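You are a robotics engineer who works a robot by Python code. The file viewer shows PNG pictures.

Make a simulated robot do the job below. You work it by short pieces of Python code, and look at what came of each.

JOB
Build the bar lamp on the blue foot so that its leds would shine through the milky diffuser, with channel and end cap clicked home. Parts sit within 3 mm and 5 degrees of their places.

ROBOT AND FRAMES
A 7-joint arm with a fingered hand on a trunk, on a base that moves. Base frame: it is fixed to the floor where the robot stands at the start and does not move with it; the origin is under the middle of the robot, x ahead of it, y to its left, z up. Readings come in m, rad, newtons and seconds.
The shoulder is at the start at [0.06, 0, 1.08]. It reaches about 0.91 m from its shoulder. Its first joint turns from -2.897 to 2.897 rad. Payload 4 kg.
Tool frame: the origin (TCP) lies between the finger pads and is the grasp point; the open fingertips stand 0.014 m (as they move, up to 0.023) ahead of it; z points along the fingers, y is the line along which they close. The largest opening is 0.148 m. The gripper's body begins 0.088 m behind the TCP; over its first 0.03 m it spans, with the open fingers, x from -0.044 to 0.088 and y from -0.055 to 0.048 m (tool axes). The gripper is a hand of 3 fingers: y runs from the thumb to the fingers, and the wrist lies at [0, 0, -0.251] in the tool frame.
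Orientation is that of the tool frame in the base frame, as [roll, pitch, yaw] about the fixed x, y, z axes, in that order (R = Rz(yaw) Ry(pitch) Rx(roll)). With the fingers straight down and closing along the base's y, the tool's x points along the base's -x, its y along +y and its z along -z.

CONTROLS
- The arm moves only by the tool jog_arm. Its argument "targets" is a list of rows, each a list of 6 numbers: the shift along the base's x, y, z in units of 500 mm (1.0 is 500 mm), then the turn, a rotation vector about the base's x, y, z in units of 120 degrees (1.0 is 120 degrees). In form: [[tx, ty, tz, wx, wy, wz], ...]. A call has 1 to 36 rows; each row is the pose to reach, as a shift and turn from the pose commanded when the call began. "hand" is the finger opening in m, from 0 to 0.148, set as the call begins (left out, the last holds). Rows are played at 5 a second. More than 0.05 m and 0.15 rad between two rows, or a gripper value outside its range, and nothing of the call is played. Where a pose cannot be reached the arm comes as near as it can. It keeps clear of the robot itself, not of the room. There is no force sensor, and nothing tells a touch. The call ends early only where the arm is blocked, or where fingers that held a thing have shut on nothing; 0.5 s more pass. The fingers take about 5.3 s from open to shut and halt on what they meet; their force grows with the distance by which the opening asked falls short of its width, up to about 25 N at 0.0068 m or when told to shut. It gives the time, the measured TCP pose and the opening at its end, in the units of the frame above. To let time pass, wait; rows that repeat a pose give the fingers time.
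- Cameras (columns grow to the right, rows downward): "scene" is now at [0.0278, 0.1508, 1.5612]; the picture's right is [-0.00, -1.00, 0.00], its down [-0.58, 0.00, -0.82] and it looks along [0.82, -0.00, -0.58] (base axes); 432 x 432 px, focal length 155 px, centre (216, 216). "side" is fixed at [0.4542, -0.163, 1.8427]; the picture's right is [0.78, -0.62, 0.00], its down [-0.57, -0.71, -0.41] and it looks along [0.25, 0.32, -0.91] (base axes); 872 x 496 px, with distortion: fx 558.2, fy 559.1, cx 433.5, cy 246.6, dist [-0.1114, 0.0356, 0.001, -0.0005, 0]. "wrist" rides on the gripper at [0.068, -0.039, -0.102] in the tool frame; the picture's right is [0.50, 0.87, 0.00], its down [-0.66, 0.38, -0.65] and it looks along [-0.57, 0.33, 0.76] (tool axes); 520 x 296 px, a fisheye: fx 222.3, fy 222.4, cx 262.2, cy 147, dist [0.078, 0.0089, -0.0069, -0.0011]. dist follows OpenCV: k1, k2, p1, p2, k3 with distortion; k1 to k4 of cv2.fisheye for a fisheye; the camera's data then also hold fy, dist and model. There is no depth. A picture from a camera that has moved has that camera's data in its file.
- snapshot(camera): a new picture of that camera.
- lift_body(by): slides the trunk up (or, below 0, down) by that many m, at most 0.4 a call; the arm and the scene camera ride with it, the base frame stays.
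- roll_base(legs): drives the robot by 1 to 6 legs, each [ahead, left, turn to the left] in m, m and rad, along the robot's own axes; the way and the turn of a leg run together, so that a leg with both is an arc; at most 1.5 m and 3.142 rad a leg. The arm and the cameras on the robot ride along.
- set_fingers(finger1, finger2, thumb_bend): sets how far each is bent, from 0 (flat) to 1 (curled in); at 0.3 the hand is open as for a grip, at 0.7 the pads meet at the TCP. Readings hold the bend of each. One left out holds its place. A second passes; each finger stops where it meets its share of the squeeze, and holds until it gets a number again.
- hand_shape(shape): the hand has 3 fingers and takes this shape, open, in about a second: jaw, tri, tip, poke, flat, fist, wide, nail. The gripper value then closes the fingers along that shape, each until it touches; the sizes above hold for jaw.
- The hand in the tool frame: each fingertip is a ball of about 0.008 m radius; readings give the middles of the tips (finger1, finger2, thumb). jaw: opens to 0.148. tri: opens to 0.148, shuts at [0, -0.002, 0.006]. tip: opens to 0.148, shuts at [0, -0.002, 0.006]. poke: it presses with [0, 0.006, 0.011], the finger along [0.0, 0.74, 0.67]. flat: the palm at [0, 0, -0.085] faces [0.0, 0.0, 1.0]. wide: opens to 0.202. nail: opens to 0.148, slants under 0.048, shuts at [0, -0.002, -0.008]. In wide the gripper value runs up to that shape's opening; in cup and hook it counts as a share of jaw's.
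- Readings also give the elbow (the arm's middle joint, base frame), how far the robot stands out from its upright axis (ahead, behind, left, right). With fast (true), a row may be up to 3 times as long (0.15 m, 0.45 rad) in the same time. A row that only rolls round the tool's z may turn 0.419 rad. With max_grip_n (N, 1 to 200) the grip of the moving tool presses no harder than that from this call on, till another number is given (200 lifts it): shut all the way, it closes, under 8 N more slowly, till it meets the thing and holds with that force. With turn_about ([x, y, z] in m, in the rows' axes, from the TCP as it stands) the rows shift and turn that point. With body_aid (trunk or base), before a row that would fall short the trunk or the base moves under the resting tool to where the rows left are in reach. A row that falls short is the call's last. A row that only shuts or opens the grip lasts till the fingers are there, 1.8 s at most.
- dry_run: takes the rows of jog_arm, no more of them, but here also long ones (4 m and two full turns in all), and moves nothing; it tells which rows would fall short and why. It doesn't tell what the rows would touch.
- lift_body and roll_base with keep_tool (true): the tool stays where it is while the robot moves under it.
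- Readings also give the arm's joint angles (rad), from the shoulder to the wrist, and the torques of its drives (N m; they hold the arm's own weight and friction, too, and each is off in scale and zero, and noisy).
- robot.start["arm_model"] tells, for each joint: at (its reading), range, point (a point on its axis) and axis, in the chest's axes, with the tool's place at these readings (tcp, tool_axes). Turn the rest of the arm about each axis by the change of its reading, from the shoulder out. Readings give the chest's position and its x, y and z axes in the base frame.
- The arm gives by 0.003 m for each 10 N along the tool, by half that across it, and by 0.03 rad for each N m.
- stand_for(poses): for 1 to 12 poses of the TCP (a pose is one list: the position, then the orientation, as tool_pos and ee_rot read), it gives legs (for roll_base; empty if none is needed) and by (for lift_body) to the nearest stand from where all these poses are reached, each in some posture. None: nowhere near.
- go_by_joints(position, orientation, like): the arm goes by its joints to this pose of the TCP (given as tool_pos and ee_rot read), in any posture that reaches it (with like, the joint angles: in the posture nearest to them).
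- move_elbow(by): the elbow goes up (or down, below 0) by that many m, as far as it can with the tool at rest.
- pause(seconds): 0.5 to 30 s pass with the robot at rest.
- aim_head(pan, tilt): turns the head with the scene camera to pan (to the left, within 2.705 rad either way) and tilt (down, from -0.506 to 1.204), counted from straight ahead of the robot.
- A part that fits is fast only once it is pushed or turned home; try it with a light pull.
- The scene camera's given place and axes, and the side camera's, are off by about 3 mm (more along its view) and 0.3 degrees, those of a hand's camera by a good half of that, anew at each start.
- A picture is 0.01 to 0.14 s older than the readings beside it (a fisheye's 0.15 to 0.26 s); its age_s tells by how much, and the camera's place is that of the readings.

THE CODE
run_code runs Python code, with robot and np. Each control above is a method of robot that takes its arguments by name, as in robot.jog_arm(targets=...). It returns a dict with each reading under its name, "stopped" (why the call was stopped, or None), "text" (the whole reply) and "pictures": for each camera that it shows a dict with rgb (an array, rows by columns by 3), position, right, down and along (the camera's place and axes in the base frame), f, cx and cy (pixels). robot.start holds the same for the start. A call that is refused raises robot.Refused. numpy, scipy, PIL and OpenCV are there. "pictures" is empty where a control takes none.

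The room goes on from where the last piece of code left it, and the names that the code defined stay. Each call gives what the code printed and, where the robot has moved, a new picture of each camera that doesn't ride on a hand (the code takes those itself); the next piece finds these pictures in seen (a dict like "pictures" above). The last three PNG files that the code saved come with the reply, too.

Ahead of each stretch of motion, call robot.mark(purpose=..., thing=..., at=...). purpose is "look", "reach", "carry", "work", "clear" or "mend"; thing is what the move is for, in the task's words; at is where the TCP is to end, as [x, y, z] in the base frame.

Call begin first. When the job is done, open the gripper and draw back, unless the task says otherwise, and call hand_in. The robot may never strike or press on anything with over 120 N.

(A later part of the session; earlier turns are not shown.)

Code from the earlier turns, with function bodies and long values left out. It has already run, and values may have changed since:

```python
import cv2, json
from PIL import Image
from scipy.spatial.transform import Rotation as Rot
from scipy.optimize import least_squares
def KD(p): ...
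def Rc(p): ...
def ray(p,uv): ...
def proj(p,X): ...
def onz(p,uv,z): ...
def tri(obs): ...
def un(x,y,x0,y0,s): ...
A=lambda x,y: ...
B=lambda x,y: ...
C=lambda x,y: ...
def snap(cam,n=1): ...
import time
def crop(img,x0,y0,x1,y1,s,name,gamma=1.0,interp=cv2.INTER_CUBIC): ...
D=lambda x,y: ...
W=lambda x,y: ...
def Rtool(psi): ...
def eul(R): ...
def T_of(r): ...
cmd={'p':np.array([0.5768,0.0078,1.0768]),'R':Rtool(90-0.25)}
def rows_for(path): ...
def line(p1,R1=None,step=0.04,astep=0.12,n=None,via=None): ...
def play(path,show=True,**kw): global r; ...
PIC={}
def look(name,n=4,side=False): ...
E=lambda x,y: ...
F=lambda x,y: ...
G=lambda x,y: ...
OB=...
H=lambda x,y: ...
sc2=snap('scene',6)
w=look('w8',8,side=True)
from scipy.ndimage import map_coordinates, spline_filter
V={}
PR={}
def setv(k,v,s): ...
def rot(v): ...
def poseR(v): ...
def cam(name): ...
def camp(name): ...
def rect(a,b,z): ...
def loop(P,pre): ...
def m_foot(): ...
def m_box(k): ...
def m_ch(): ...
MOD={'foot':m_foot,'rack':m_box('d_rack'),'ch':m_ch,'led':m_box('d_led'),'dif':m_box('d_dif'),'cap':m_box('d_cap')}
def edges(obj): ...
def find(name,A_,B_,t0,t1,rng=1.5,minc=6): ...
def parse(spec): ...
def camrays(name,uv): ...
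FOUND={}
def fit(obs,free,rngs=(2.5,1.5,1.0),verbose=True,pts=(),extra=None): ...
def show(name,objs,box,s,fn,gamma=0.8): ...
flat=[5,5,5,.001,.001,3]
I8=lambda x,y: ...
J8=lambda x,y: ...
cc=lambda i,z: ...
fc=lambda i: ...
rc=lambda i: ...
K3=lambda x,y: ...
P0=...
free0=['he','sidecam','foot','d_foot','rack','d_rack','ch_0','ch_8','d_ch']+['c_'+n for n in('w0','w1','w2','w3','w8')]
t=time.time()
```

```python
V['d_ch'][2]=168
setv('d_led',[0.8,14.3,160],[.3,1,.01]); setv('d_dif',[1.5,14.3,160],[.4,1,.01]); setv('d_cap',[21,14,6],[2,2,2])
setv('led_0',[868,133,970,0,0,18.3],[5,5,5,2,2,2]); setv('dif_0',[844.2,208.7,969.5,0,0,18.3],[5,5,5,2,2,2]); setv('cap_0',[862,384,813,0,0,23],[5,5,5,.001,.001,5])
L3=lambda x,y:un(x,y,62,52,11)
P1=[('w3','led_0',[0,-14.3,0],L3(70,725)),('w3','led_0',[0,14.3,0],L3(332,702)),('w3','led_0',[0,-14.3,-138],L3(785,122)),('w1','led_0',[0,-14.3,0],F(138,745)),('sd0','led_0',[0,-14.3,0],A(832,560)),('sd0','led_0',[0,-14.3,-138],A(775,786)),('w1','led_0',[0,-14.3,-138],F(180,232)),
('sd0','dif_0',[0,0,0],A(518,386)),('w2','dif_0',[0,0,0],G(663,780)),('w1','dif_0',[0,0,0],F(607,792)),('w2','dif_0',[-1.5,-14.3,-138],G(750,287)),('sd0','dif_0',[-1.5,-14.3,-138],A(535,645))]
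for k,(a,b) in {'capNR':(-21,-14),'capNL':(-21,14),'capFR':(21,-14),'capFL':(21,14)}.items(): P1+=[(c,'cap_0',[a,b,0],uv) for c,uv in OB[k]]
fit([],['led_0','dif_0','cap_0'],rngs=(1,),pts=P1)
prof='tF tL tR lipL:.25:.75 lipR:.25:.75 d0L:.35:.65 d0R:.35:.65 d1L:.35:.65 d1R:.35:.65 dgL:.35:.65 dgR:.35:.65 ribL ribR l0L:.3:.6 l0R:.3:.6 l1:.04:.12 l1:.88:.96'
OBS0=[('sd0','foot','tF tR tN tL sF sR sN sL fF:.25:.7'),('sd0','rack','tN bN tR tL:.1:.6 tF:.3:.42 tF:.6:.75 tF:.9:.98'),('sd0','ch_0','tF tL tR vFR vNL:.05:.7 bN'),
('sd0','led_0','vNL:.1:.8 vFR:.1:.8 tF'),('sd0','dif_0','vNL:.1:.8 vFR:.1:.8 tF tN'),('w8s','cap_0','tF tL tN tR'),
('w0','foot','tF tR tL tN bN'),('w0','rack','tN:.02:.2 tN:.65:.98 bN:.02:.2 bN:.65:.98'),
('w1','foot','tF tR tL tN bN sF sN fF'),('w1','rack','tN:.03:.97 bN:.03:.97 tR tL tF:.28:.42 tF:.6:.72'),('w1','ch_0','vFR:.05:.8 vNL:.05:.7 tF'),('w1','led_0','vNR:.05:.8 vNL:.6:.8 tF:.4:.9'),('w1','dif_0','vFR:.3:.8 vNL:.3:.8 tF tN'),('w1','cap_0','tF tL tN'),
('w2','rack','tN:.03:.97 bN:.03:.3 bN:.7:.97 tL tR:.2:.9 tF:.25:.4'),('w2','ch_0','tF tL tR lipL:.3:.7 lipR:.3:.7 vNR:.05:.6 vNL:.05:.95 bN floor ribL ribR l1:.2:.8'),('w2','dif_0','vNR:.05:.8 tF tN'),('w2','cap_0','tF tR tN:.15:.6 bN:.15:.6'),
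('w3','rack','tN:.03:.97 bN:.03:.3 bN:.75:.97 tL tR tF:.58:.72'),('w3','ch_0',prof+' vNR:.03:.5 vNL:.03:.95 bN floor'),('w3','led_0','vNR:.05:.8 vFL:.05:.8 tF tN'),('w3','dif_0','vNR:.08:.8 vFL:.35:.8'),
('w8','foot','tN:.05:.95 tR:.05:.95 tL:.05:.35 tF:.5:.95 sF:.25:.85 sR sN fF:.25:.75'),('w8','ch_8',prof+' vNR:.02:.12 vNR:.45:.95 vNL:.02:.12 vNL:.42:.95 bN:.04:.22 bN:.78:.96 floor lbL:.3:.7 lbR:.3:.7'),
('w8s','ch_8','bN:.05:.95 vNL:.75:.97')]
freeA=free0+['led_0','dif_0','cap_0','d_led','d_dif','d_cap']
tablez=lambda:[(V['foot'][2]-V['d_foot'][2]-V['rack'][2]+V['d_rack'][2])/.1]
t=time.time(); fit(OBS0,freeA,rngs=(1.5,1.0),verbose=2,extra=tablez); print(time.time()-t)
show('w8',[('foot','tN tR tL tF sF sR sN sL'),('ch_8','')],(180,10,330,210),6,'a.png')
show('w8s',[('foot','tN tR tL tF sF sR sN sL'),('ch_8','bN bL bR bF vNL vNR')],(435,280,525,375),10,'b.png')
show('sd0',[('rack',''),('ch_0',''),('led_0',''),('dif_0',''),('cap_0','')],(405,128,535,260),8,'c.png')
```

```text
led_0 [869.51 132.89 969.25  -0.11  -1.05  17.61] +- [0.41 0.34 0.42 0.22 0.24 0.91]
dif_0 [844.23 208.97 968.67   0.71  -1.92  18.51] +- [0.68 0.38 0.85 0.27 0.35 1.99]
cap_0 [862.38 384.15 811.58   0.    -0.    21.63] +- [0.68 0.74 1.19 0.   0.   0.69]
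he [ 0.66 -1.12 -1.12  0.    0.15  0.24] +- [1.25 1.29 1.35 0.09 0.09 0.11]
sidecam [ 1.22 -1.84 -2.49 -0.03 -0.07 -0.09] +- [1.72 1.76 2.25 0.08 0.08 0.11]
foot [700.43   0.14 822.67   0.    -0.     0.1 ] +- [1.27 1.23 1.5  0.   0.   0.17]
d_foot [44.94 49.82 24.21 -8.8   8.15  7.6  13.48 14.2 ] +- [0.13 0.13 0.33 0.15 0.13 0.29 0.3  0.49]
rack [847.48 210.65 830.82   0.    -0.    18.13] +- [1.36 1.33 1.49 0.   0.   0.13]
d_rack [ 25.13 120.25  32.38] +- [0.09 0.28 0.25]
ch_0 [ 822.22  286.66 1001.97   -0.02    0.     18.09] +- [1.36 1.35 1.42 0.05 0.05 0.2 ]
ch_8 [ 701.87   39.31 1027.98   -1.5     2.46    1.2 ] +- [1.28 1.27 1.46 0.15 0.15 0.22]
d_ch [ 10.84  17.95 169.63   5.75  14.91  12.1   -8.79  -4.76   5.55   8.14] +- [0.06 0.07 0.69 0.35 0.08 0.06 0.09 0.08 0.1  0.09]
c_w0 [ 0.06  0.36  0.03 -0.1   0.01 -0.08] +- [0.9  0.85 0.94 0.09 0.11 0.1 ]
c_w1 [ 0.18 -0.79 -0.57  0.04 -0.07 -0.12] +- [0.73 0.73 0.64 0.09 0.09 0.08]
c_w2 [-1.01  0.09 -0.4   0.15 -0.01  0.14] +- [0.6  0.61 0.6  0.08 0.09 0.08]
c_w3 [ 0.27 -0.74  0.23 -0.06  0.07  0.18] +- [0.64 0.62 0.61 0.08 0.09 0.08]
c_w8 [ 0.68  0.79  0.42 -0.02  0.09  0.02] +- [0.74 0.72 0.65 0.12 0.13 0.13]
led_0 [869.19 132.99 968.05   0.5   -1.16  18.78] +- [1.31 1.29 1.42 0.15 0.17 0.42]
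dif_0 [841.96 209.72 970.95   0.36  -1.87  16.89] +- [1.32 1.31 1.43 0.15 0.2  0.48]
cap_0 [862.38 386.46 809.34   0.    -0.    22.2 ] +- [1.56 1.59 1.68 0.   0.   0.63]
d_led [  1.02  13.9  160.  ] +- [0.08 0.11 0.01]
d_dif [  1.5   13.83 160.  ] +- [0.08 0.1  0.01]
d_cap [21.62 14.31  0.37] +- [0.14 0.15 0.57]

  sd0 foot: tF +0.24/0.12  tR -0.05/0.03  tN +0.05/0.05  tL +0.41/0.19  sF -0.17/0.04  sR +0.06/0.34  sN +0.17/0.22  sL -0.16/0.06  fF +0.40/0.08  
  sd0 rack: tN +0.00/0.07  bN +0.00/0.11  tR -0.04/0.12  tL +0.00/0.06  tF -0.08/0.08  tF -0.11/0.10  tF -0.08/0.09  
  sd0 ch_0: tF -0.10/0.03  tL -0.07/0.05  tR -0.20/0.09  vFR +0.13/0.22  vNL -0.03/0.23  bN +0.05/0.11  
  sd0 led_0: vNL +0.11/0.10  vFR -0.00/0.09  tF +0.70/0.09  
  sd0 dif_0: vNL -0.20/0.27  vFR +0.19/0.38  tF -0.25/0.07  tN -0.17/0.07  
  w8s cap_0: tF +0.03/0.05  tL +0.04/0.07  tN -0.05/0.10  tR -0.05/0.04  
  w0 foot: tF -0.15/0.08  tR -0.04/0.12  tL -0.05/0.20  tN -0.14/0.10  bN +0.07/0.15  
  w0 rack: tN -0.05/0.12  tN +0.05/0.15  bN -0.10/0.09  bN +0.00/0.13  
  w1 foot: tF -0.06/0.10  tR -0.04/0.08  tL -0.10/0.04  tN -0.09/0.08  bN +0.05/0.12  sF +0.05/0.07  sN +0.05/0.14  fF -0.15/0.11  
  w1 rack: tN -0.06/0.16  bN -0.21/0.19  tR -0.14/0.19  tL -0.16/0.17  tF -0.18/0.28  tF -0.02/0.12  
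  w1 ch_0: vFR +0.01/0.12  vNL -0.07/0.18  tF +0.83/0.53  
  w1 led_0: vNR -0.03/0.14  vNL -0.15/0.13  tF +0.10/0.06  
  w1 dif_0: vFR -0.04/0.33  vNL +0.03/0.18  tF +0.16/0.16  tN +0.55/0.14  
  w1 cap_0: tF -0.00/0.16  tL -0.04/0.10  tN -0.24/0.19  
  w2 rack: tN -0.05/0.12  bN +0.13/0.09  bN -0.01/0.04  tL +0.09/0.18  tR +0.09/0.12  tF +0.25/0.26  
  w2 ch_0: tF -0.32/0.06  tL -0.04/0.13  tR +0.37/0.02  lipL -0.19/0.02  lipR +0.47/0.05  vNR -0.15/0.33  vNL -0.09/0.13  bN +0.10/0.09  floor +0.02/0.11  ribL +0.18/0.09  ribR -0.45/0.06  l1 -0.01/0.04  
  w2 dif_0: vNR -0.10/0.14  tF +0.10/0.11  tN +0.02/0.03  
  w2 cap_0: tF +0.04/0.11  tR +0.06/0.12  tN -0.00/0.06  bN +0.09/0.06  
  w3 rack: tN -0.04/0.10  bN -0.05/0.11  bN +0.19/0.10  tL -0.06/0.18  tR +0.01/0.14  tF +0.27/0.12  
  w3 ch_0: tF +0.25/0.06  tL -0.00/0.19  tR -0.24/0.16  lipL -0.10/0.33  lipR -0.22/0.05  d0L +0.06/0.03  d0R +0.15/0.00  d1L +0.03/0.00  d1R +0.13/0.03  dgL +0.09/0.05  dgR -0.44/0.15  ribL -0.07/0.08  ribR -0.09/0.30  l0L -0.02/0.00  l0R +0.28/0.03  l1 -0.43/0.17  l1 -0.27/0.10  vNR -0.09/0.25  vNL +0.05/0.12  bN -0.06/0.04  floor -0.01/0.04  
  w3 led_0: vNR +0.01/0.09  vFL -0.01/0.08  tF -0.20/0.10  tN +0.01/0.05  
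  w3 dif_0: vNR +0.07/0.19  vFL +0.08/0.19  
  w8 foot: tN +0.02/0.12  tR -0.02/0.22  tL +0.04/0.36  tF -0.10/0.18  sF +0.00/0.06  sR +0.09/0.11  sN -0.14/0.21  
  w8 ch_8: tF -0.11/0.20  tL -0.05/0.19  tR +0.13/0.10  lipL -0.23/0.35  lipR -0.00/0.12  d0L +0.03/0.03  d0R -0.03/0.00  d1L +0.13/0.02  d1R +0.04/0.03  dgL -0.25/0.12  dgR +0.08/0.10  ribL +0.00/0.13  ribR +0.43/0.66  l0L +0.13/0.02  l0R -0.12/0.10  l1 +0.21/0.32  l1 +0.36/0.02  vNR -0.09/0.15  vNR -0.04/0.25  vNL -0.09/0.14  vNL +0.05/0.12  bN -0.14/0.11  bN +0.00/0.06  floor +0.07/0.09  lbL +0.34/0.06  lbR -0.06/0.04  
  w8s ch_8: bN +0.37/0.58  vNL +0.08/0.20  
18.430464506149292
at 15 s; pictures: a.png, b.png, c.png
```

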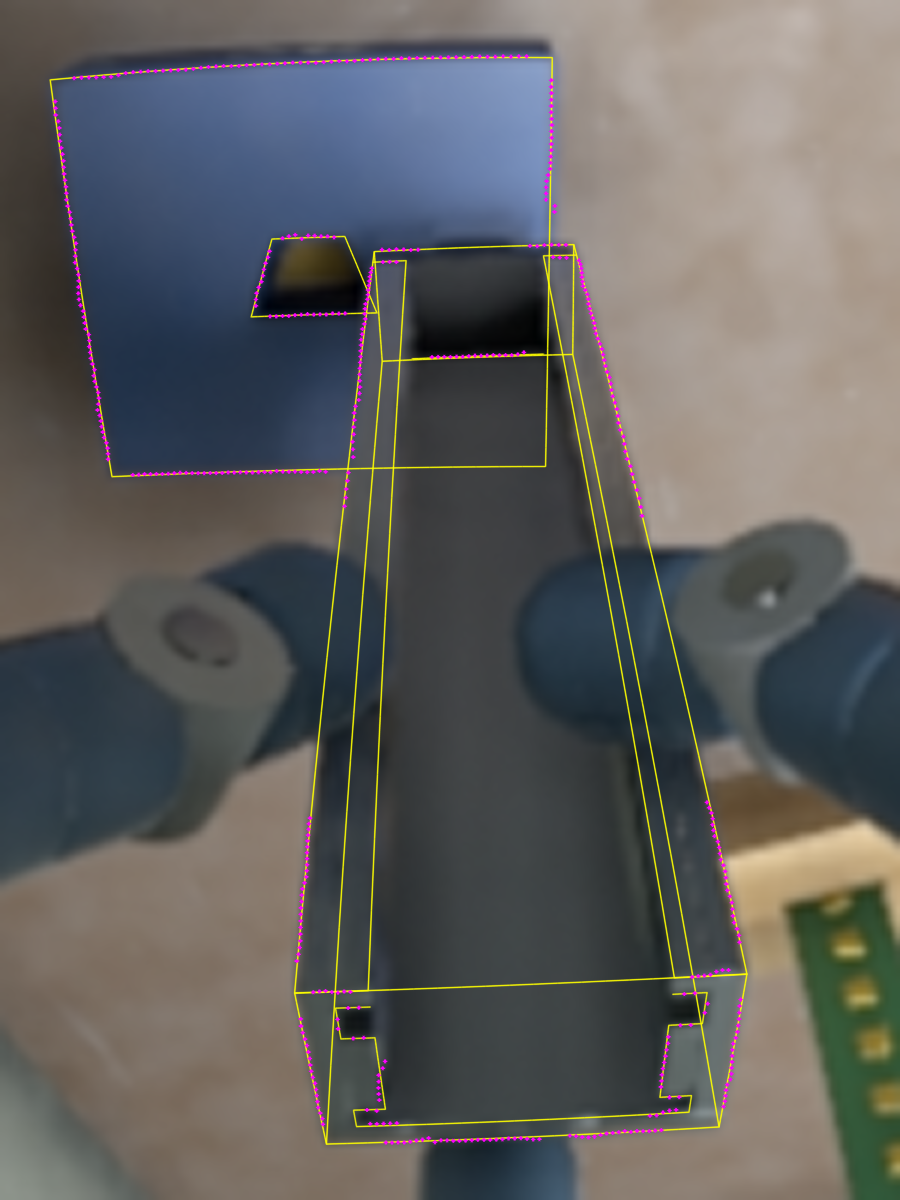

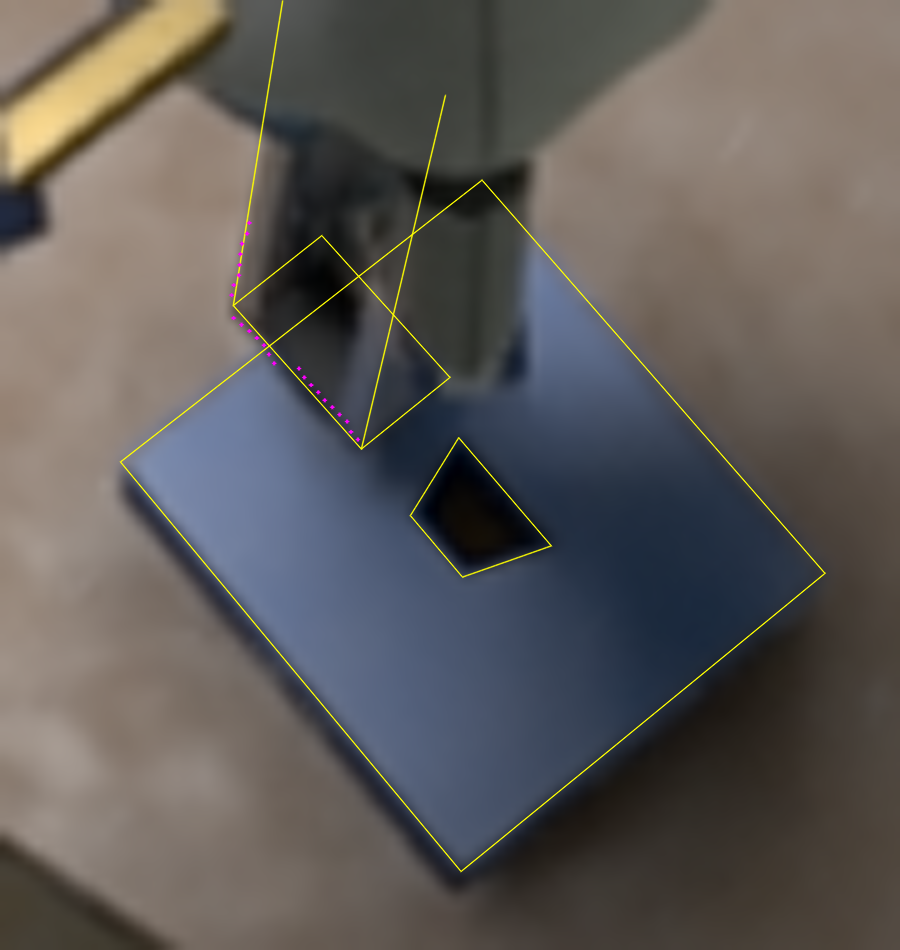

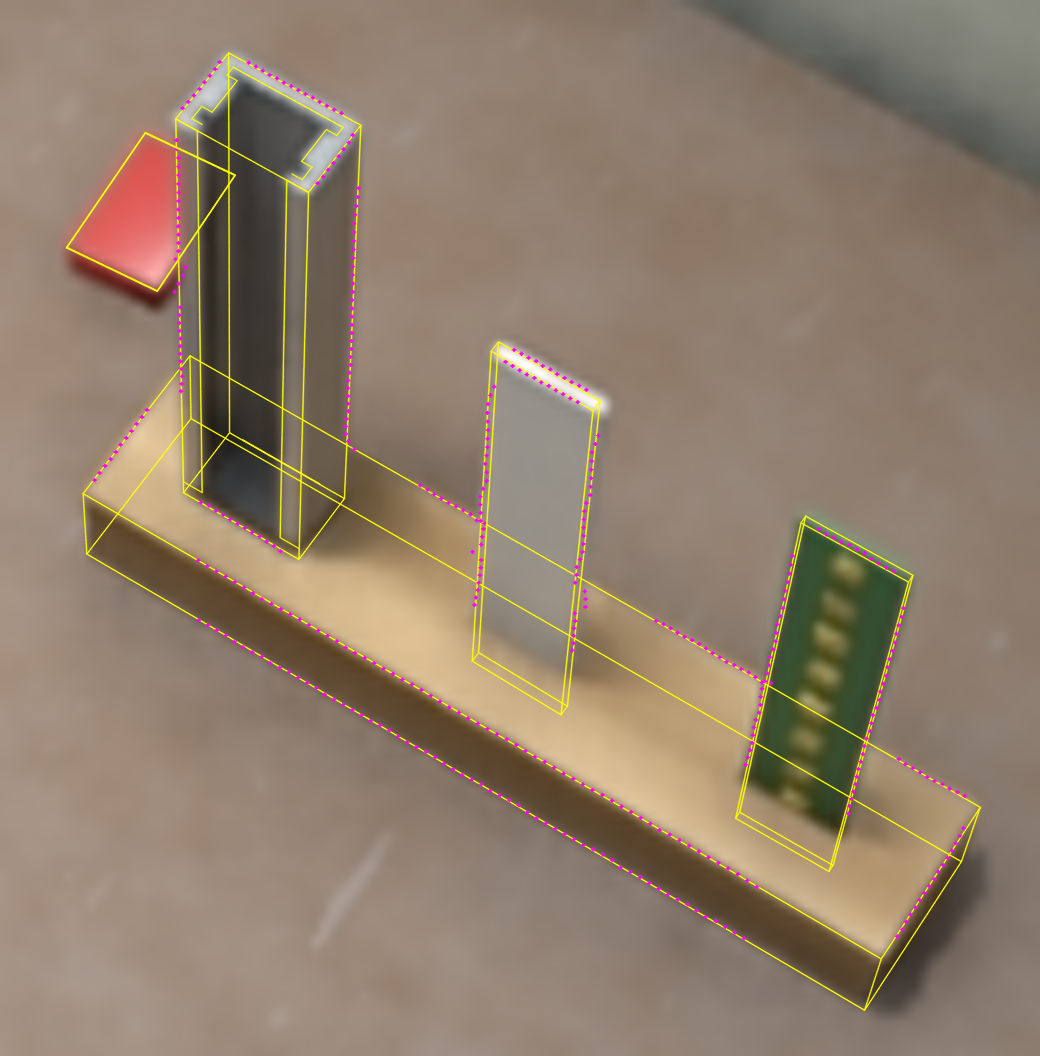

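```python
def goal(obj,local,target,Rt):
    """commanded tool pose that puts the held thing's point (mm) on target (mm) with orientation Rt"""
    v=V[obj]; Ro=poseR(v); X=(Ro@np.array(local,float)+v[:3])/1e3; dR=Rt@Ro.T
    return np.array(target)/1e3+dR@(cmd['p']-X),dR@cmd['R']
def carry_model(old,new,c0,sig=[10,10,10,5,5,5]):
    v=V[old]; dR=cmd['R']@c0['R'].T; R=dR@poseR(v); p=dR@(v[:3]-c0['p']*1e3)+cmd['p']*1e3
    z=R[:,2]; ax=np.cross([0,0,1],z); t=np.degrees(ax/max(np.linalg.norm(ax),1e-12)*np.arccos(np.clip(z[2],-1,1)))
    yaw=np.degrees(Rot.from_matrix(rot(t).T@R).as_rotvec()[2]); setv(new,[*p,t[0],t[1],yaw],sig)
def rel(obj,local,ref):
    v=V[obj]; X=poseR(v)@np.array(local,float)+v[:3]; Rr=poseR(V[ref])
    return np.round(Rr.T@(X-V[ref][:3]),2),np.round(np.degrees(Rot.from_matrix(Rr.T@poseR(v)).as_rotvec()),2)
Lc=V['d_ch'][2]
c0=dict(cmd); p,R=goal('ch_8',[0,0,-Lc-15],V['foot'][:3]+[-0.15,0,3],poseR(V['foot']))
print(p)
robot.mark(purpose="carry",thing="channel",at=[float(v) for v in p])
play(line(p,R,step=0.012))
carry_model('ch_8','ch_9',c0)
w=look('w9',8,side=True)
chspec=prof+' vNR:.02:.12 vNR:.45:.95 vNL:.02:.12 vNL:.42:.95 bN:.04:.22 bN:.78:.96 floor lbL:.3:.7 lbR:.3:.7'
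fspec='tN:.05:.95 tR:.05:.95 tL:.05:.95 tF:.03:.15 tF:.85:.97'
fit([('w9','foot',fspec)],['c_w9'],rngs=(1.8,1.0))
fit([('w9','ch_9','tF tL tR vNR:.45:.95 vNL:.42:.95 floor')],['ch_9'],rngs=(4,2.5),verbose=0)
fit([('w9','ch_9',chspec)],['ch_9'],rngs=(1.5,1.0),verbose=2)
print(rel('ch_9',[0,0,-Lc-15],'foot'))
show('w9',[('foot','tN tR tL tF sF sR sN sL'),('ch_9','')],(200,10,330,210),6,'a.png')
show('w9s',[('foot','tN tR tL tF sF sR sN sL'),('ch_9','bN bL bR bF vNL vNR')],(435,280,525,375),10,'b.png')
crop(w['avg'],235,35,290,80,18,'c.png',0.6);
```

```text
[ 0.6927 -0.0022  0.9779]
t 16.4 stopped None cmd [ 0.6927 -0.0022  0.9779] err mm [-1.1 -1.   0.6] deg [-0.25  0.09  0.04] gap 0.0273 
 q [0.251, 0.187, -0.166, 2.068, 0.089, 0.862, -1.504] tau [-0.49, -10.69, 0.11, -5.42, -0.07, 0.01, 0.13] 
 tips [[0.0125, 0.0039, 0.0025], [-0.0199, 0.0123, 0.0058], [-0.0003, -0.019, 0.0041]] bend [0.68, 0.61, 0.63] trunk [-0.515, 0.075]
w9 cam in cmd tool [ 0.0681 -0.0388 -0.1037] [-36.8046 -21.4503  57.2622]
c_w9 [ 0.   -0.78  0.98  0.09  0.01 -0.02] +- [0.58 0.57 0.33 0.12 0.11 0.09]
ch_9 [ 699.81   -0.27 1008.97    0.19   -0.06    0.02] +- [0.11 0.02 0.08 0.04 0.04 0.16]

  w9 ch_9: tF -0.25/0.13  tL +0.10/0.18  tR +0.05/0.15  lipL -0.54/0.02  lipR +0.20/0.08  d0L +0.27/0.02  d0R -0.15/0.10  d1L -0.57/0.02  d1R -0.12/0.07  dgL -0.14/0.05  dgR +0.20/0.10  ribL +0.00/0.17  ribR -0.20/0.31  l0L +0.39/0.00  l0R +0.00/0.00  l1 +0.35/0.02  l1 -0.05/0.21  vNR +0.05/0.14  vNR +0.10/0.25  vNL -0.06/0.15  vNL -0.02/0.09  bN -0.21/0.09  bN +0.07/0.11  floor +0.15/0.07  lbL +0.24/0.02  lbR -0.10/0.02  
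(array([-0.44,  0.21,  1.67]), array([ 0.19, -0.06, -0.08]))
at 16 s; pictures: scene, side, a.png, b.png, c.png
```

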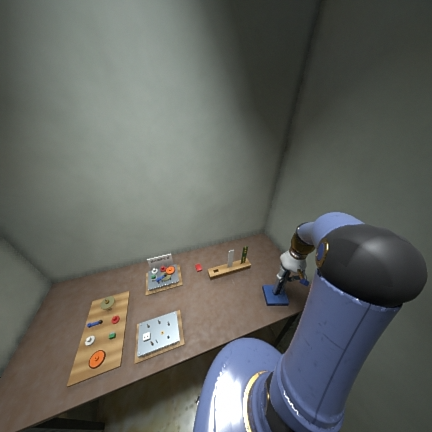

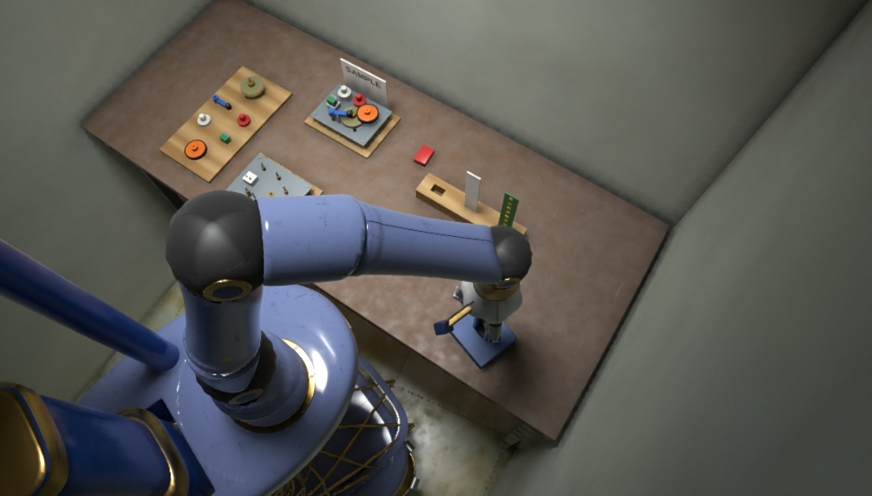

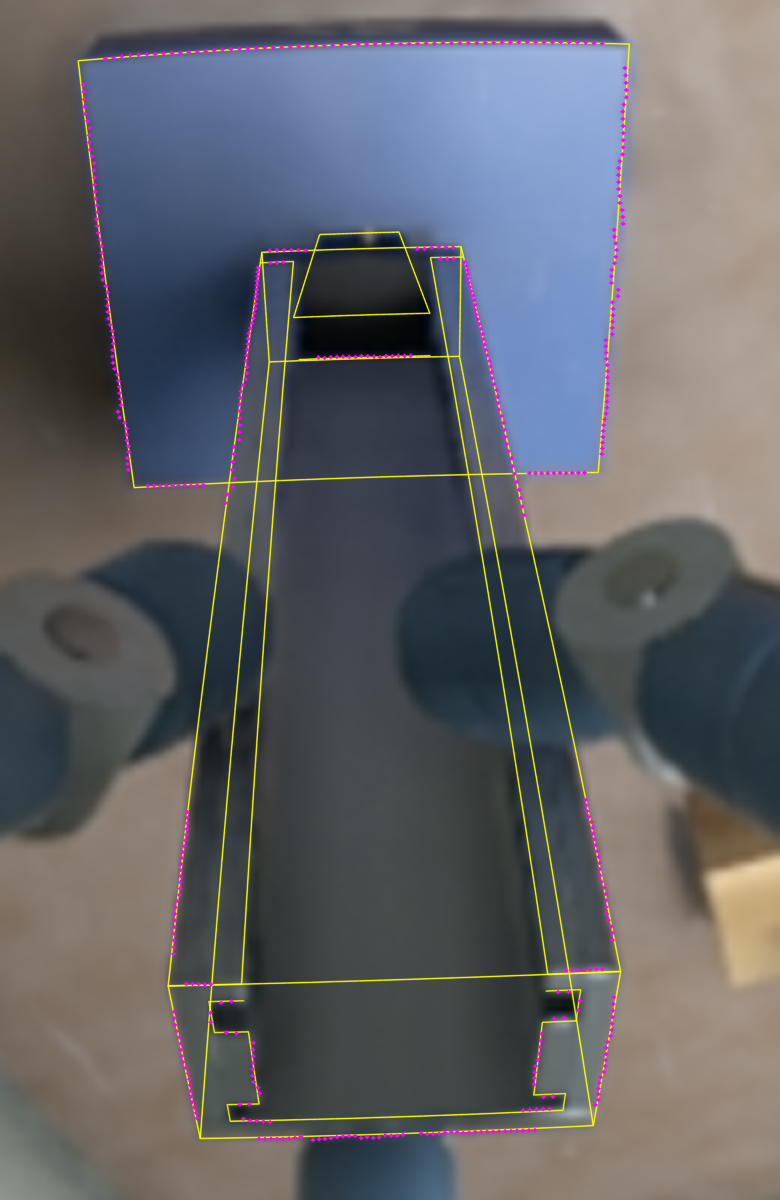

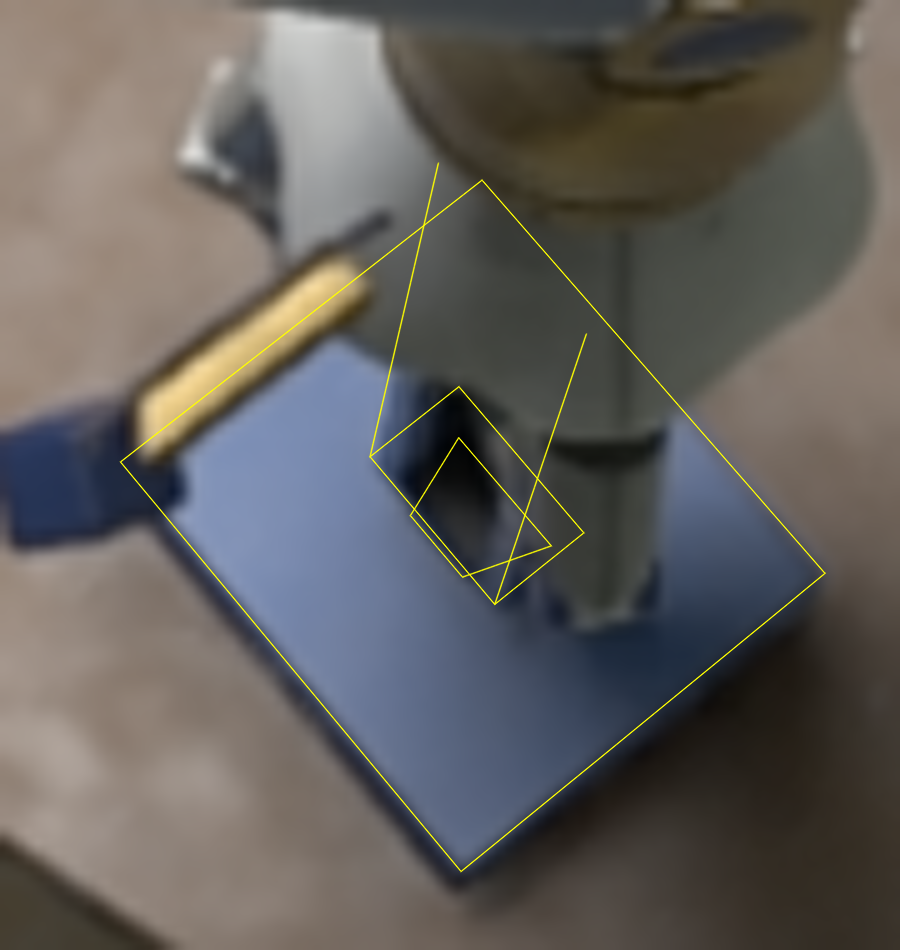

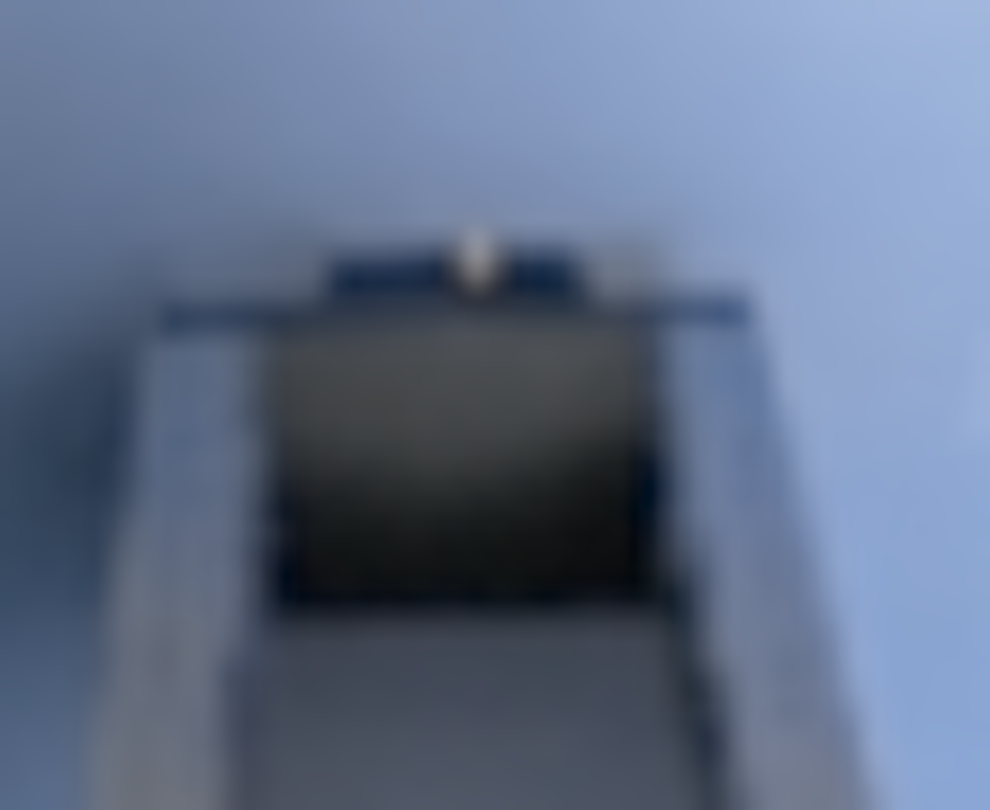

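```python
def meas_ch(old,tag,c0):
    carry_model(old,'ch_'+tag,c0); w=look('w'+tag,6)
    fit([('w'+tag,'foot',fspec)],['c_w'+tag],rngs=(1.8,1.0))
    fit([('w'+tag,'ch_'+tag,'tF tL tR vNR:.45:.95 vNL:.42:.95 floor')],['ch_'+tag],rngs=(6,3),verbose=0)
    fit([('w'+tag,'ch_'+tag,chspec)],['ch_'+tag],rngs=(1.5,1.0),verbose=1)
    print('plate over foot',rel('ch_'+tag,[0,0,-Lc],'foot'))
    show('w'+tag,[('foot','tN tR tL tF'),('ch_'+tag,'')],(195,10,335,220),5,'a.png')
    crop(w['avg'],235,35,290,80,14,'c.png',0.6)
c0=dict(cmd); p=cmd['p']+[0.0003,-0.0002,-0.008]
robot.mark(purpose="work",thing="channel",at=[float(v) for v in p-[0,0,0.01]])
play([(cmd['p']+[0.0003,-0.0002,-d],cmd['R']) for d in(0.0007,0.002,0.004,0.006,0.008)])
meas_ch('ch_9','10',c0)
```

```text
t 17.8 stopped None cmd [ 0.693  -0.0024  0.9699] err mm [-0.7 -0.5 -0.6] deg [-0.2   0.06 -0.02] gap 0.0277 
 q [0.255, 0.201, -0.164, 2.08, 0.094, 0.834, -1.511] tau [-0.6, -9.74, 0.09, -5.65, -0.03, 0.07, 0.12] 
 tips [[0.0124, 0.0047, 0.0023], [-0.0199, 0.0123, 0.0058], [-0.0003, -0.019, 0.0041]] bend [0.69, 0.61, 0.63] trunk [-0.515, 0.075]
w10 cam in cmd tool [ 0.0695 -0.0388 -0.1014] [-36.8174 -21.4604  57.248 ]
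c_w10 [-0.62  0.39  0.31 -0.03 -0.01 -0.12] +- [0.57 0.56 0.32 0.12 0.11 0.09]
ch_10 [ 699.9    -0.52 1000.32    0.11    0.08    0.03] +- [0.11 0.03 0.08 0.04 0.04 0.15]
plate over foot (array([-0.77, -0.32,  8.02]), array([ 0.11,  0.08, -0.07]))
at 18 s; pictures: scene, side, a.png, c.png
```

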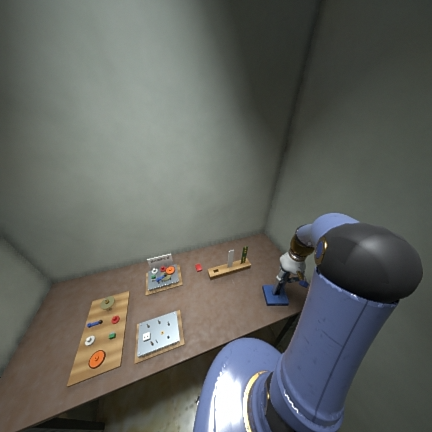

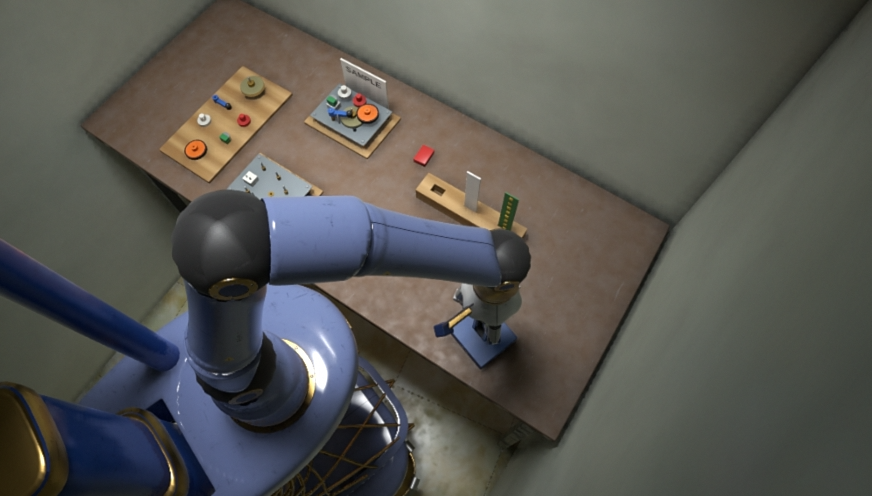

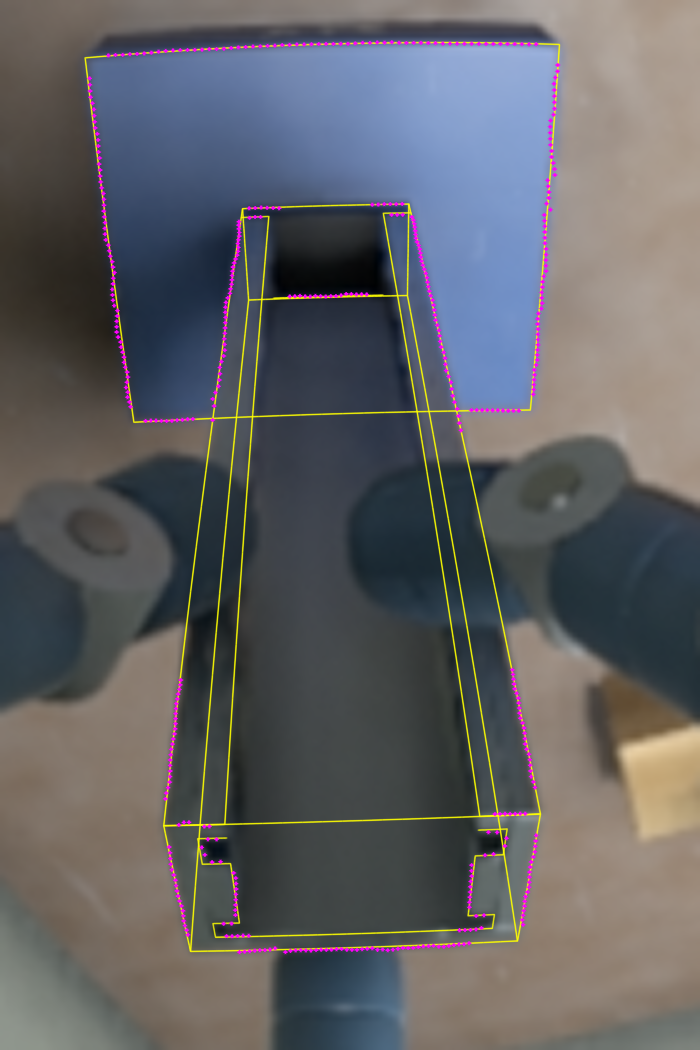

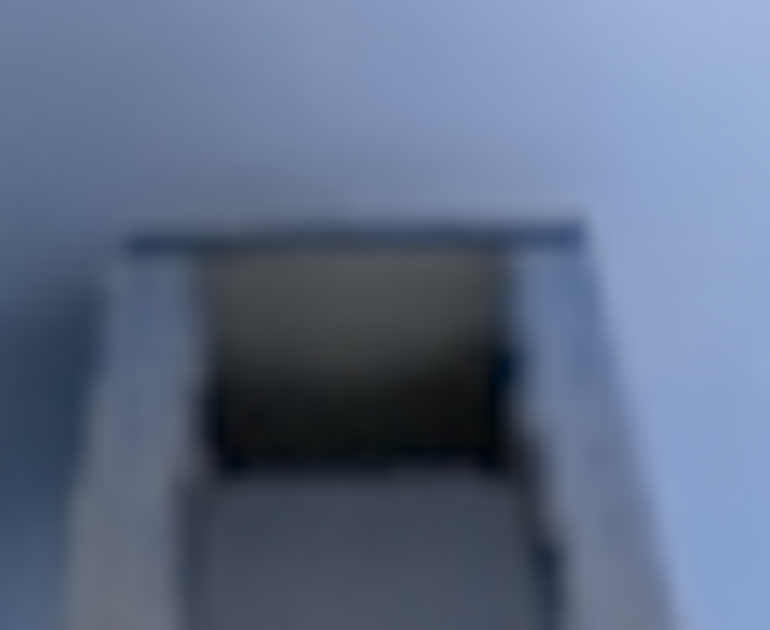

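```python
c0=dict(cmd)
play([(cmd['p']+[0.0003,0.0002,-d],cmd['R']) for d in(0.003,0.006,0.008,0.010,0.012)])
meas_ch('ch_10','11',c0)
```

```text
t 19.3 stopped None cmd [ 0.6933 -0.0022  0.9579] err mm [-0.9  0.3  2.5] deg [-0.27 -0.17  0.1 ] gap 0.0277 
 q [0.257, 0.216, -0.161, 2.094, 0.101, 0.803, -1.515] tau [0.02, -6.82, -0.11, -2.89, -0.17, 0.12, 0.11] 
 tips [[0.011, 0.0035, 0.0018], [-0.0201, 0.0126, 0.0058], [0.0006, -0.0176, 0.0045]] bend [0.7, 0.62, 0.63] trunk [-0.515, 0.075]
w11 cam in cmd tool [ 0.0688 -0.0382 -0.1032] [-37.0652 -21.6314  57.1814]
c_w11 [-0.14  0.24 -1.2   0.    0.01 -0.12] +- [0.55 0.54 0.3  0.12 0.12 0.09]
ch_11 [699.55   0.58 992.99  -0.2   -0.33  -0.29] +- [0.16 0.03 0.11 0.04 0.05 0.21]
plate over foot (array([ 0.1 , -0.15,  0.69]), array([-0.2 , -0.33, -0.39]))
at 19 s; pictures: scene, side, a.png, c.png
```

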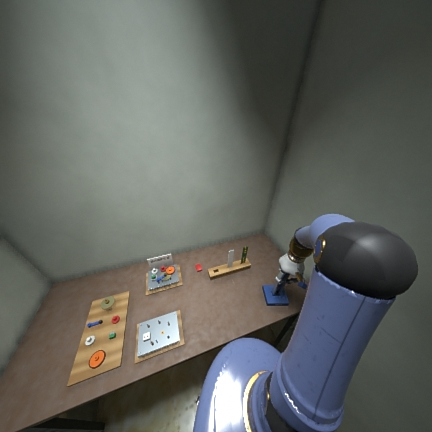

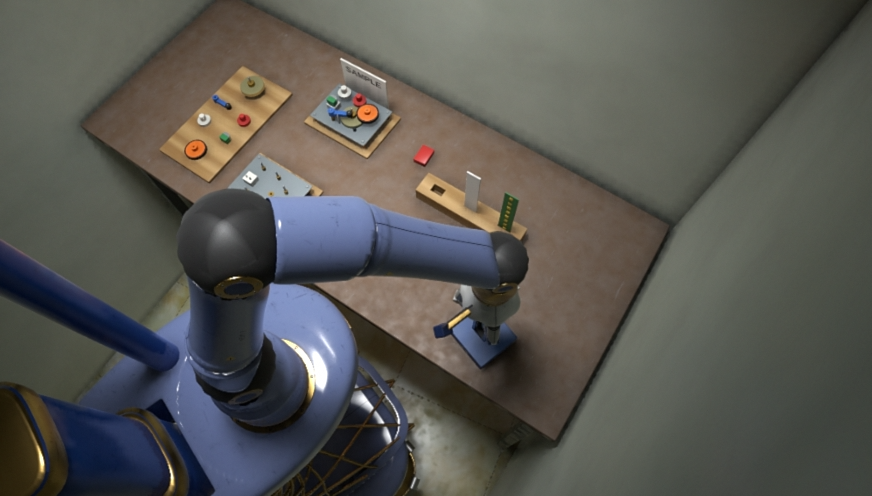

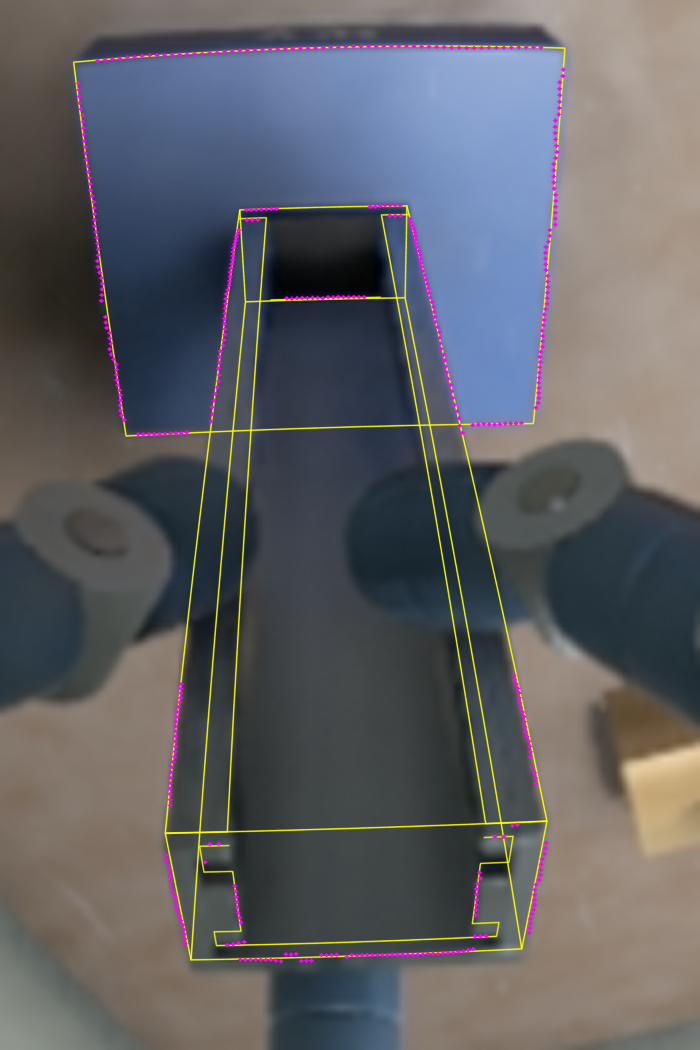

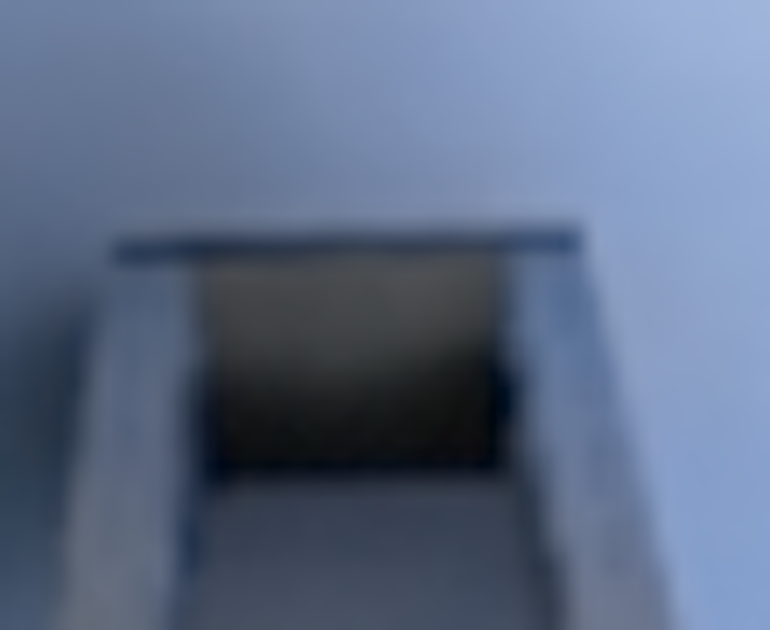

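```python
def score(name,obj,spec):
    p=camp(name); P=PIC[name]; Ed=edges(obj); tot=0
    for k,t0,t1 in parse(spec):
        a,b=Ed[k]; t=np.linspace(t0,t1,5)[:,None]; uv=proj(p,a+(b-a)*t); d=proj(p,a+(b-a)*(t+1e-3))-uv; d/=np.linalg.norm(d,axis=1)[:,None]; nn=np.c_[-d[:,1],d[:,0]]*.6
        f=lambda q:np.stack([map_coordinates(P['_s'][c],[q[:,1],q[:,0]],order=3,prefilter=False,mode='nearest') for c in range(3)],-1)
        tot+=np.sqrt(np.linalg.norm(f(uv+nn)-f(uv-nn),axis=1).mean())
    return tot
def zscan(name,obj,spec,lo=-4,hi=12):
    z0=V[obj][2]; best=(-1,0)
    for dz in np.arange(lo,hi,.25):
        V[obj][2]=z0+dz; best=max(best,(score(name,obj,spec),dz))
    V[obj][2]=z0+best[1]
def meas_ch(old,tag,c0,new=True):
    carry_model(old,'ch_'+tag,c0); w=look('w'+tag,6) if new else PIC['w'+tag]
    fit([('w'+tag,'foot',fspec)],['c_w'+tag],rngs=(1.8,1.0),verbose=0)
    fit([('w'+tag,'ch_'+tag,'vNR:.02:.12 vNL:.02:.12 vNR:.45:.95 vNL:.42:.95 floor')],['ch_'+tag],rngs=(5,2),verbose=0,extra=lambda:[(V['ch_'+tag][i]-PR['ch_'+tag][0][i])/s for i,s in((2,.3),(4,.05),(5,.1))])
    zscan('w'+tag,'ch_'+tag,prof,-8,12)
    fit([('w'+tag,'ch_'+tag,chspec)],['ch_'+tag],rngs=(1.5,1.0),verbose=1)
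    print('plate over foot',rel('ch_'+tag,[0,0,-Lc],'foot'),'camera',cam('w'+tag)[0])
    show('w'+tag,[('foot','tN tR tL tF'),('ch_'+tag,'')],(195,10,335,220),5,'a.png')
meas_ch('ch_10','11',c0,new=False)
c0=dict(cmd)
play([(cmd['p']+[0,0,-d],cmd['R']) for d in(0.002,0.004,0.006)])
meas_ch('ch_11','12',c0)
```

```text
ch_11 [700.32   0.57 994.14  -0.16   0.08   0.24] +- [0.11 0.03 0.08 0.04 0.04 0.15]
plate over foot (array([-0.33, -0.05,  1.84]), array([-0.16,  0.08,  0.13])) camera [ 608.0787   -1.3636 1058.6787]
t 20.4 stopped None cmd [ 0.6933 -0.0022  0.9519] err mm [-0.1  0.8  5.1] deg [-0.18 -0.36 -0.13] gap 0.0288 
 q [0.257, 0.223, -0.161, 2.098, 0.105, 0.791, -1.515] tau [-0.49, -5.19, 0.22, -2.62, 0.02, -0.25, 0.04] 
 tips [[0.0097, 0.0031, 0.0008], [-0.0201, 0.012, 0.005], [0.0003, -0.0168, 0.0042]] bend [0.71, 0.62, 0.63] trunk [-0.515, 0.075]
w12 cam in cmd tool [ 0.0688 -0.0378 -0.1057] [-37.1831 -21.7863  57.174 ]
ch_12 [700.32   0.57 994.05  -0.19   0.06   0.21] +- [0.11 0.02 0.07 0.03 0.04 0.15]
plate over foot (array([-0.29, -0.12,  1.75]), array([-0.19,  0.06,  0.11])) camera [ 608.0347   -1.1066 1054.8237]
at 20 s; pictures: scene, side, a.png
```

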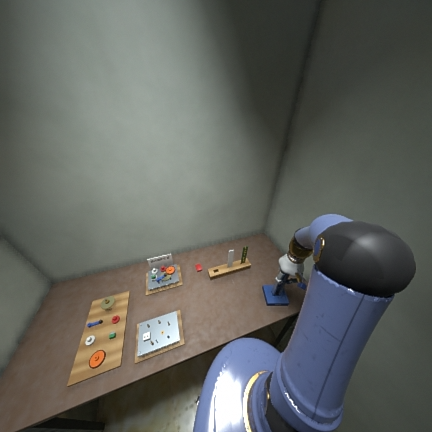

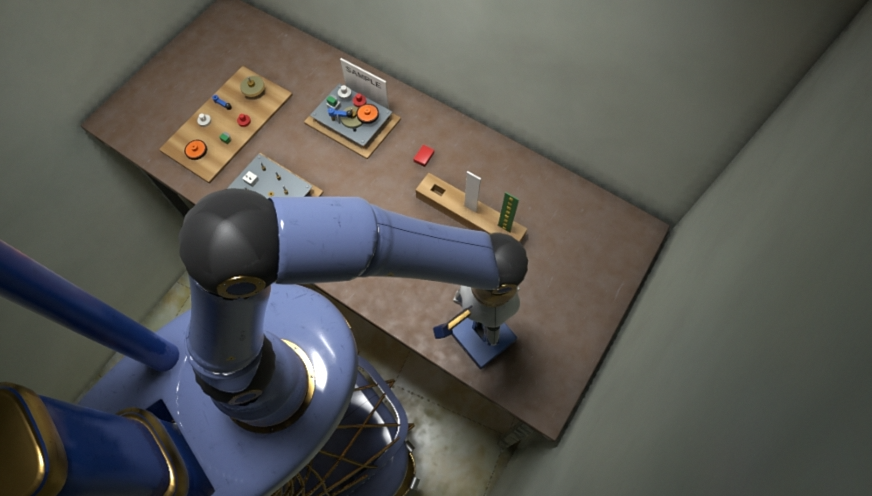

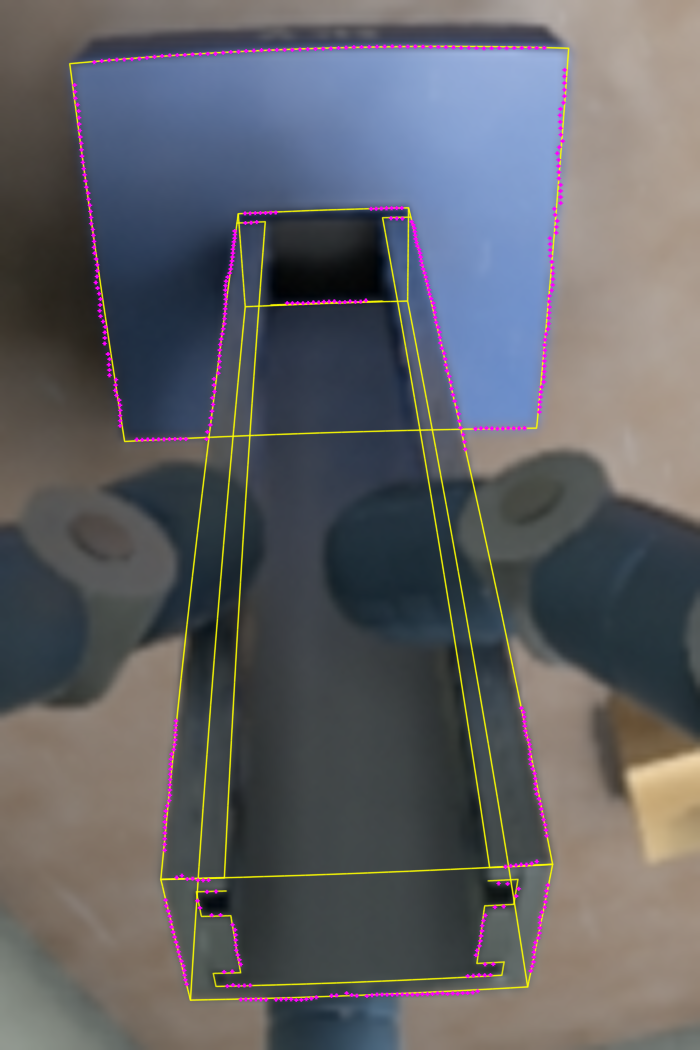

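```python
c0=dict(cmd)
robot.mark(purpose="work",thing="channel",at=[0.6933,-0.0022,0.961])
play([(cmd['p']+[0,0,d],cmd['R']) for d in(0.003,0.006,0.008,0.0095)])
meas_ch('ch_12','13',c0)
s13=snap('side',6); PIC['w13s']=s13
setv('foot_13',V['foot'],[5,5,.001,.001,.001,3]); fit([('w13s','foot_13','tN:.05:.7 tR tF:.6:.95')],['foot_13'],rngs=(1.5,1))
setv('foot_9',V['foot'],[5,5,.001,.001,.001,3]); fit([('w9s','foot_9','tN:.05:.7 tR tF:.6:.95')],['foot_9'],rngs=(1.5,1))
```

```text
t 21.7 stopped None cmd [ 0.6933 -0.0022  0.9614] err mm [-1.8  0.7 -1.1] deg [-0.2   0.06  0.15] gap 0.028 
 q [0.257, 0.216, -0.161, 2.093, 0.099, 0.808, -1.515] tau [-0.24, -10.83, -0.05, -6.43, 0.08, 0.25, 0.09] 
 tips [[0.0114, 0.0041, 0.0028], [-0.021, 0.0121, 0.0053], [-0.0002, -0.0174, 0.0036]] bend [0.69, 0.61, 0.63] trunk [-0.515, 0.075]
w13 cam in cmd tool [ 0.0684 -0.0384 -0.1016] [-36.8977 -21.374   57.2797]
ch_13 [701.55   0.42 995.12  -0.13   0.61   0.15] +- [0.14 0.03 0.11 0.04 0.04 0.18]
plate over foot (array([-0.69, -0.11,  2.82]), array([-0.13,  0.61,  0.04])) camera [ 608.7135   -1.9168 1058.7555]
foot_13 [700.73  -0.27 822.67  -0.    -0.    -0.27] +- [0.19 0.23 0.   0.   0.   0.36]
foot_9 [700.6   -0.06 822.67   0.    -0.     0.01] +- [0.18 0.19 0.   0.   0.   0.32]
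at 22 s; pictures: scene, side, a.png
```

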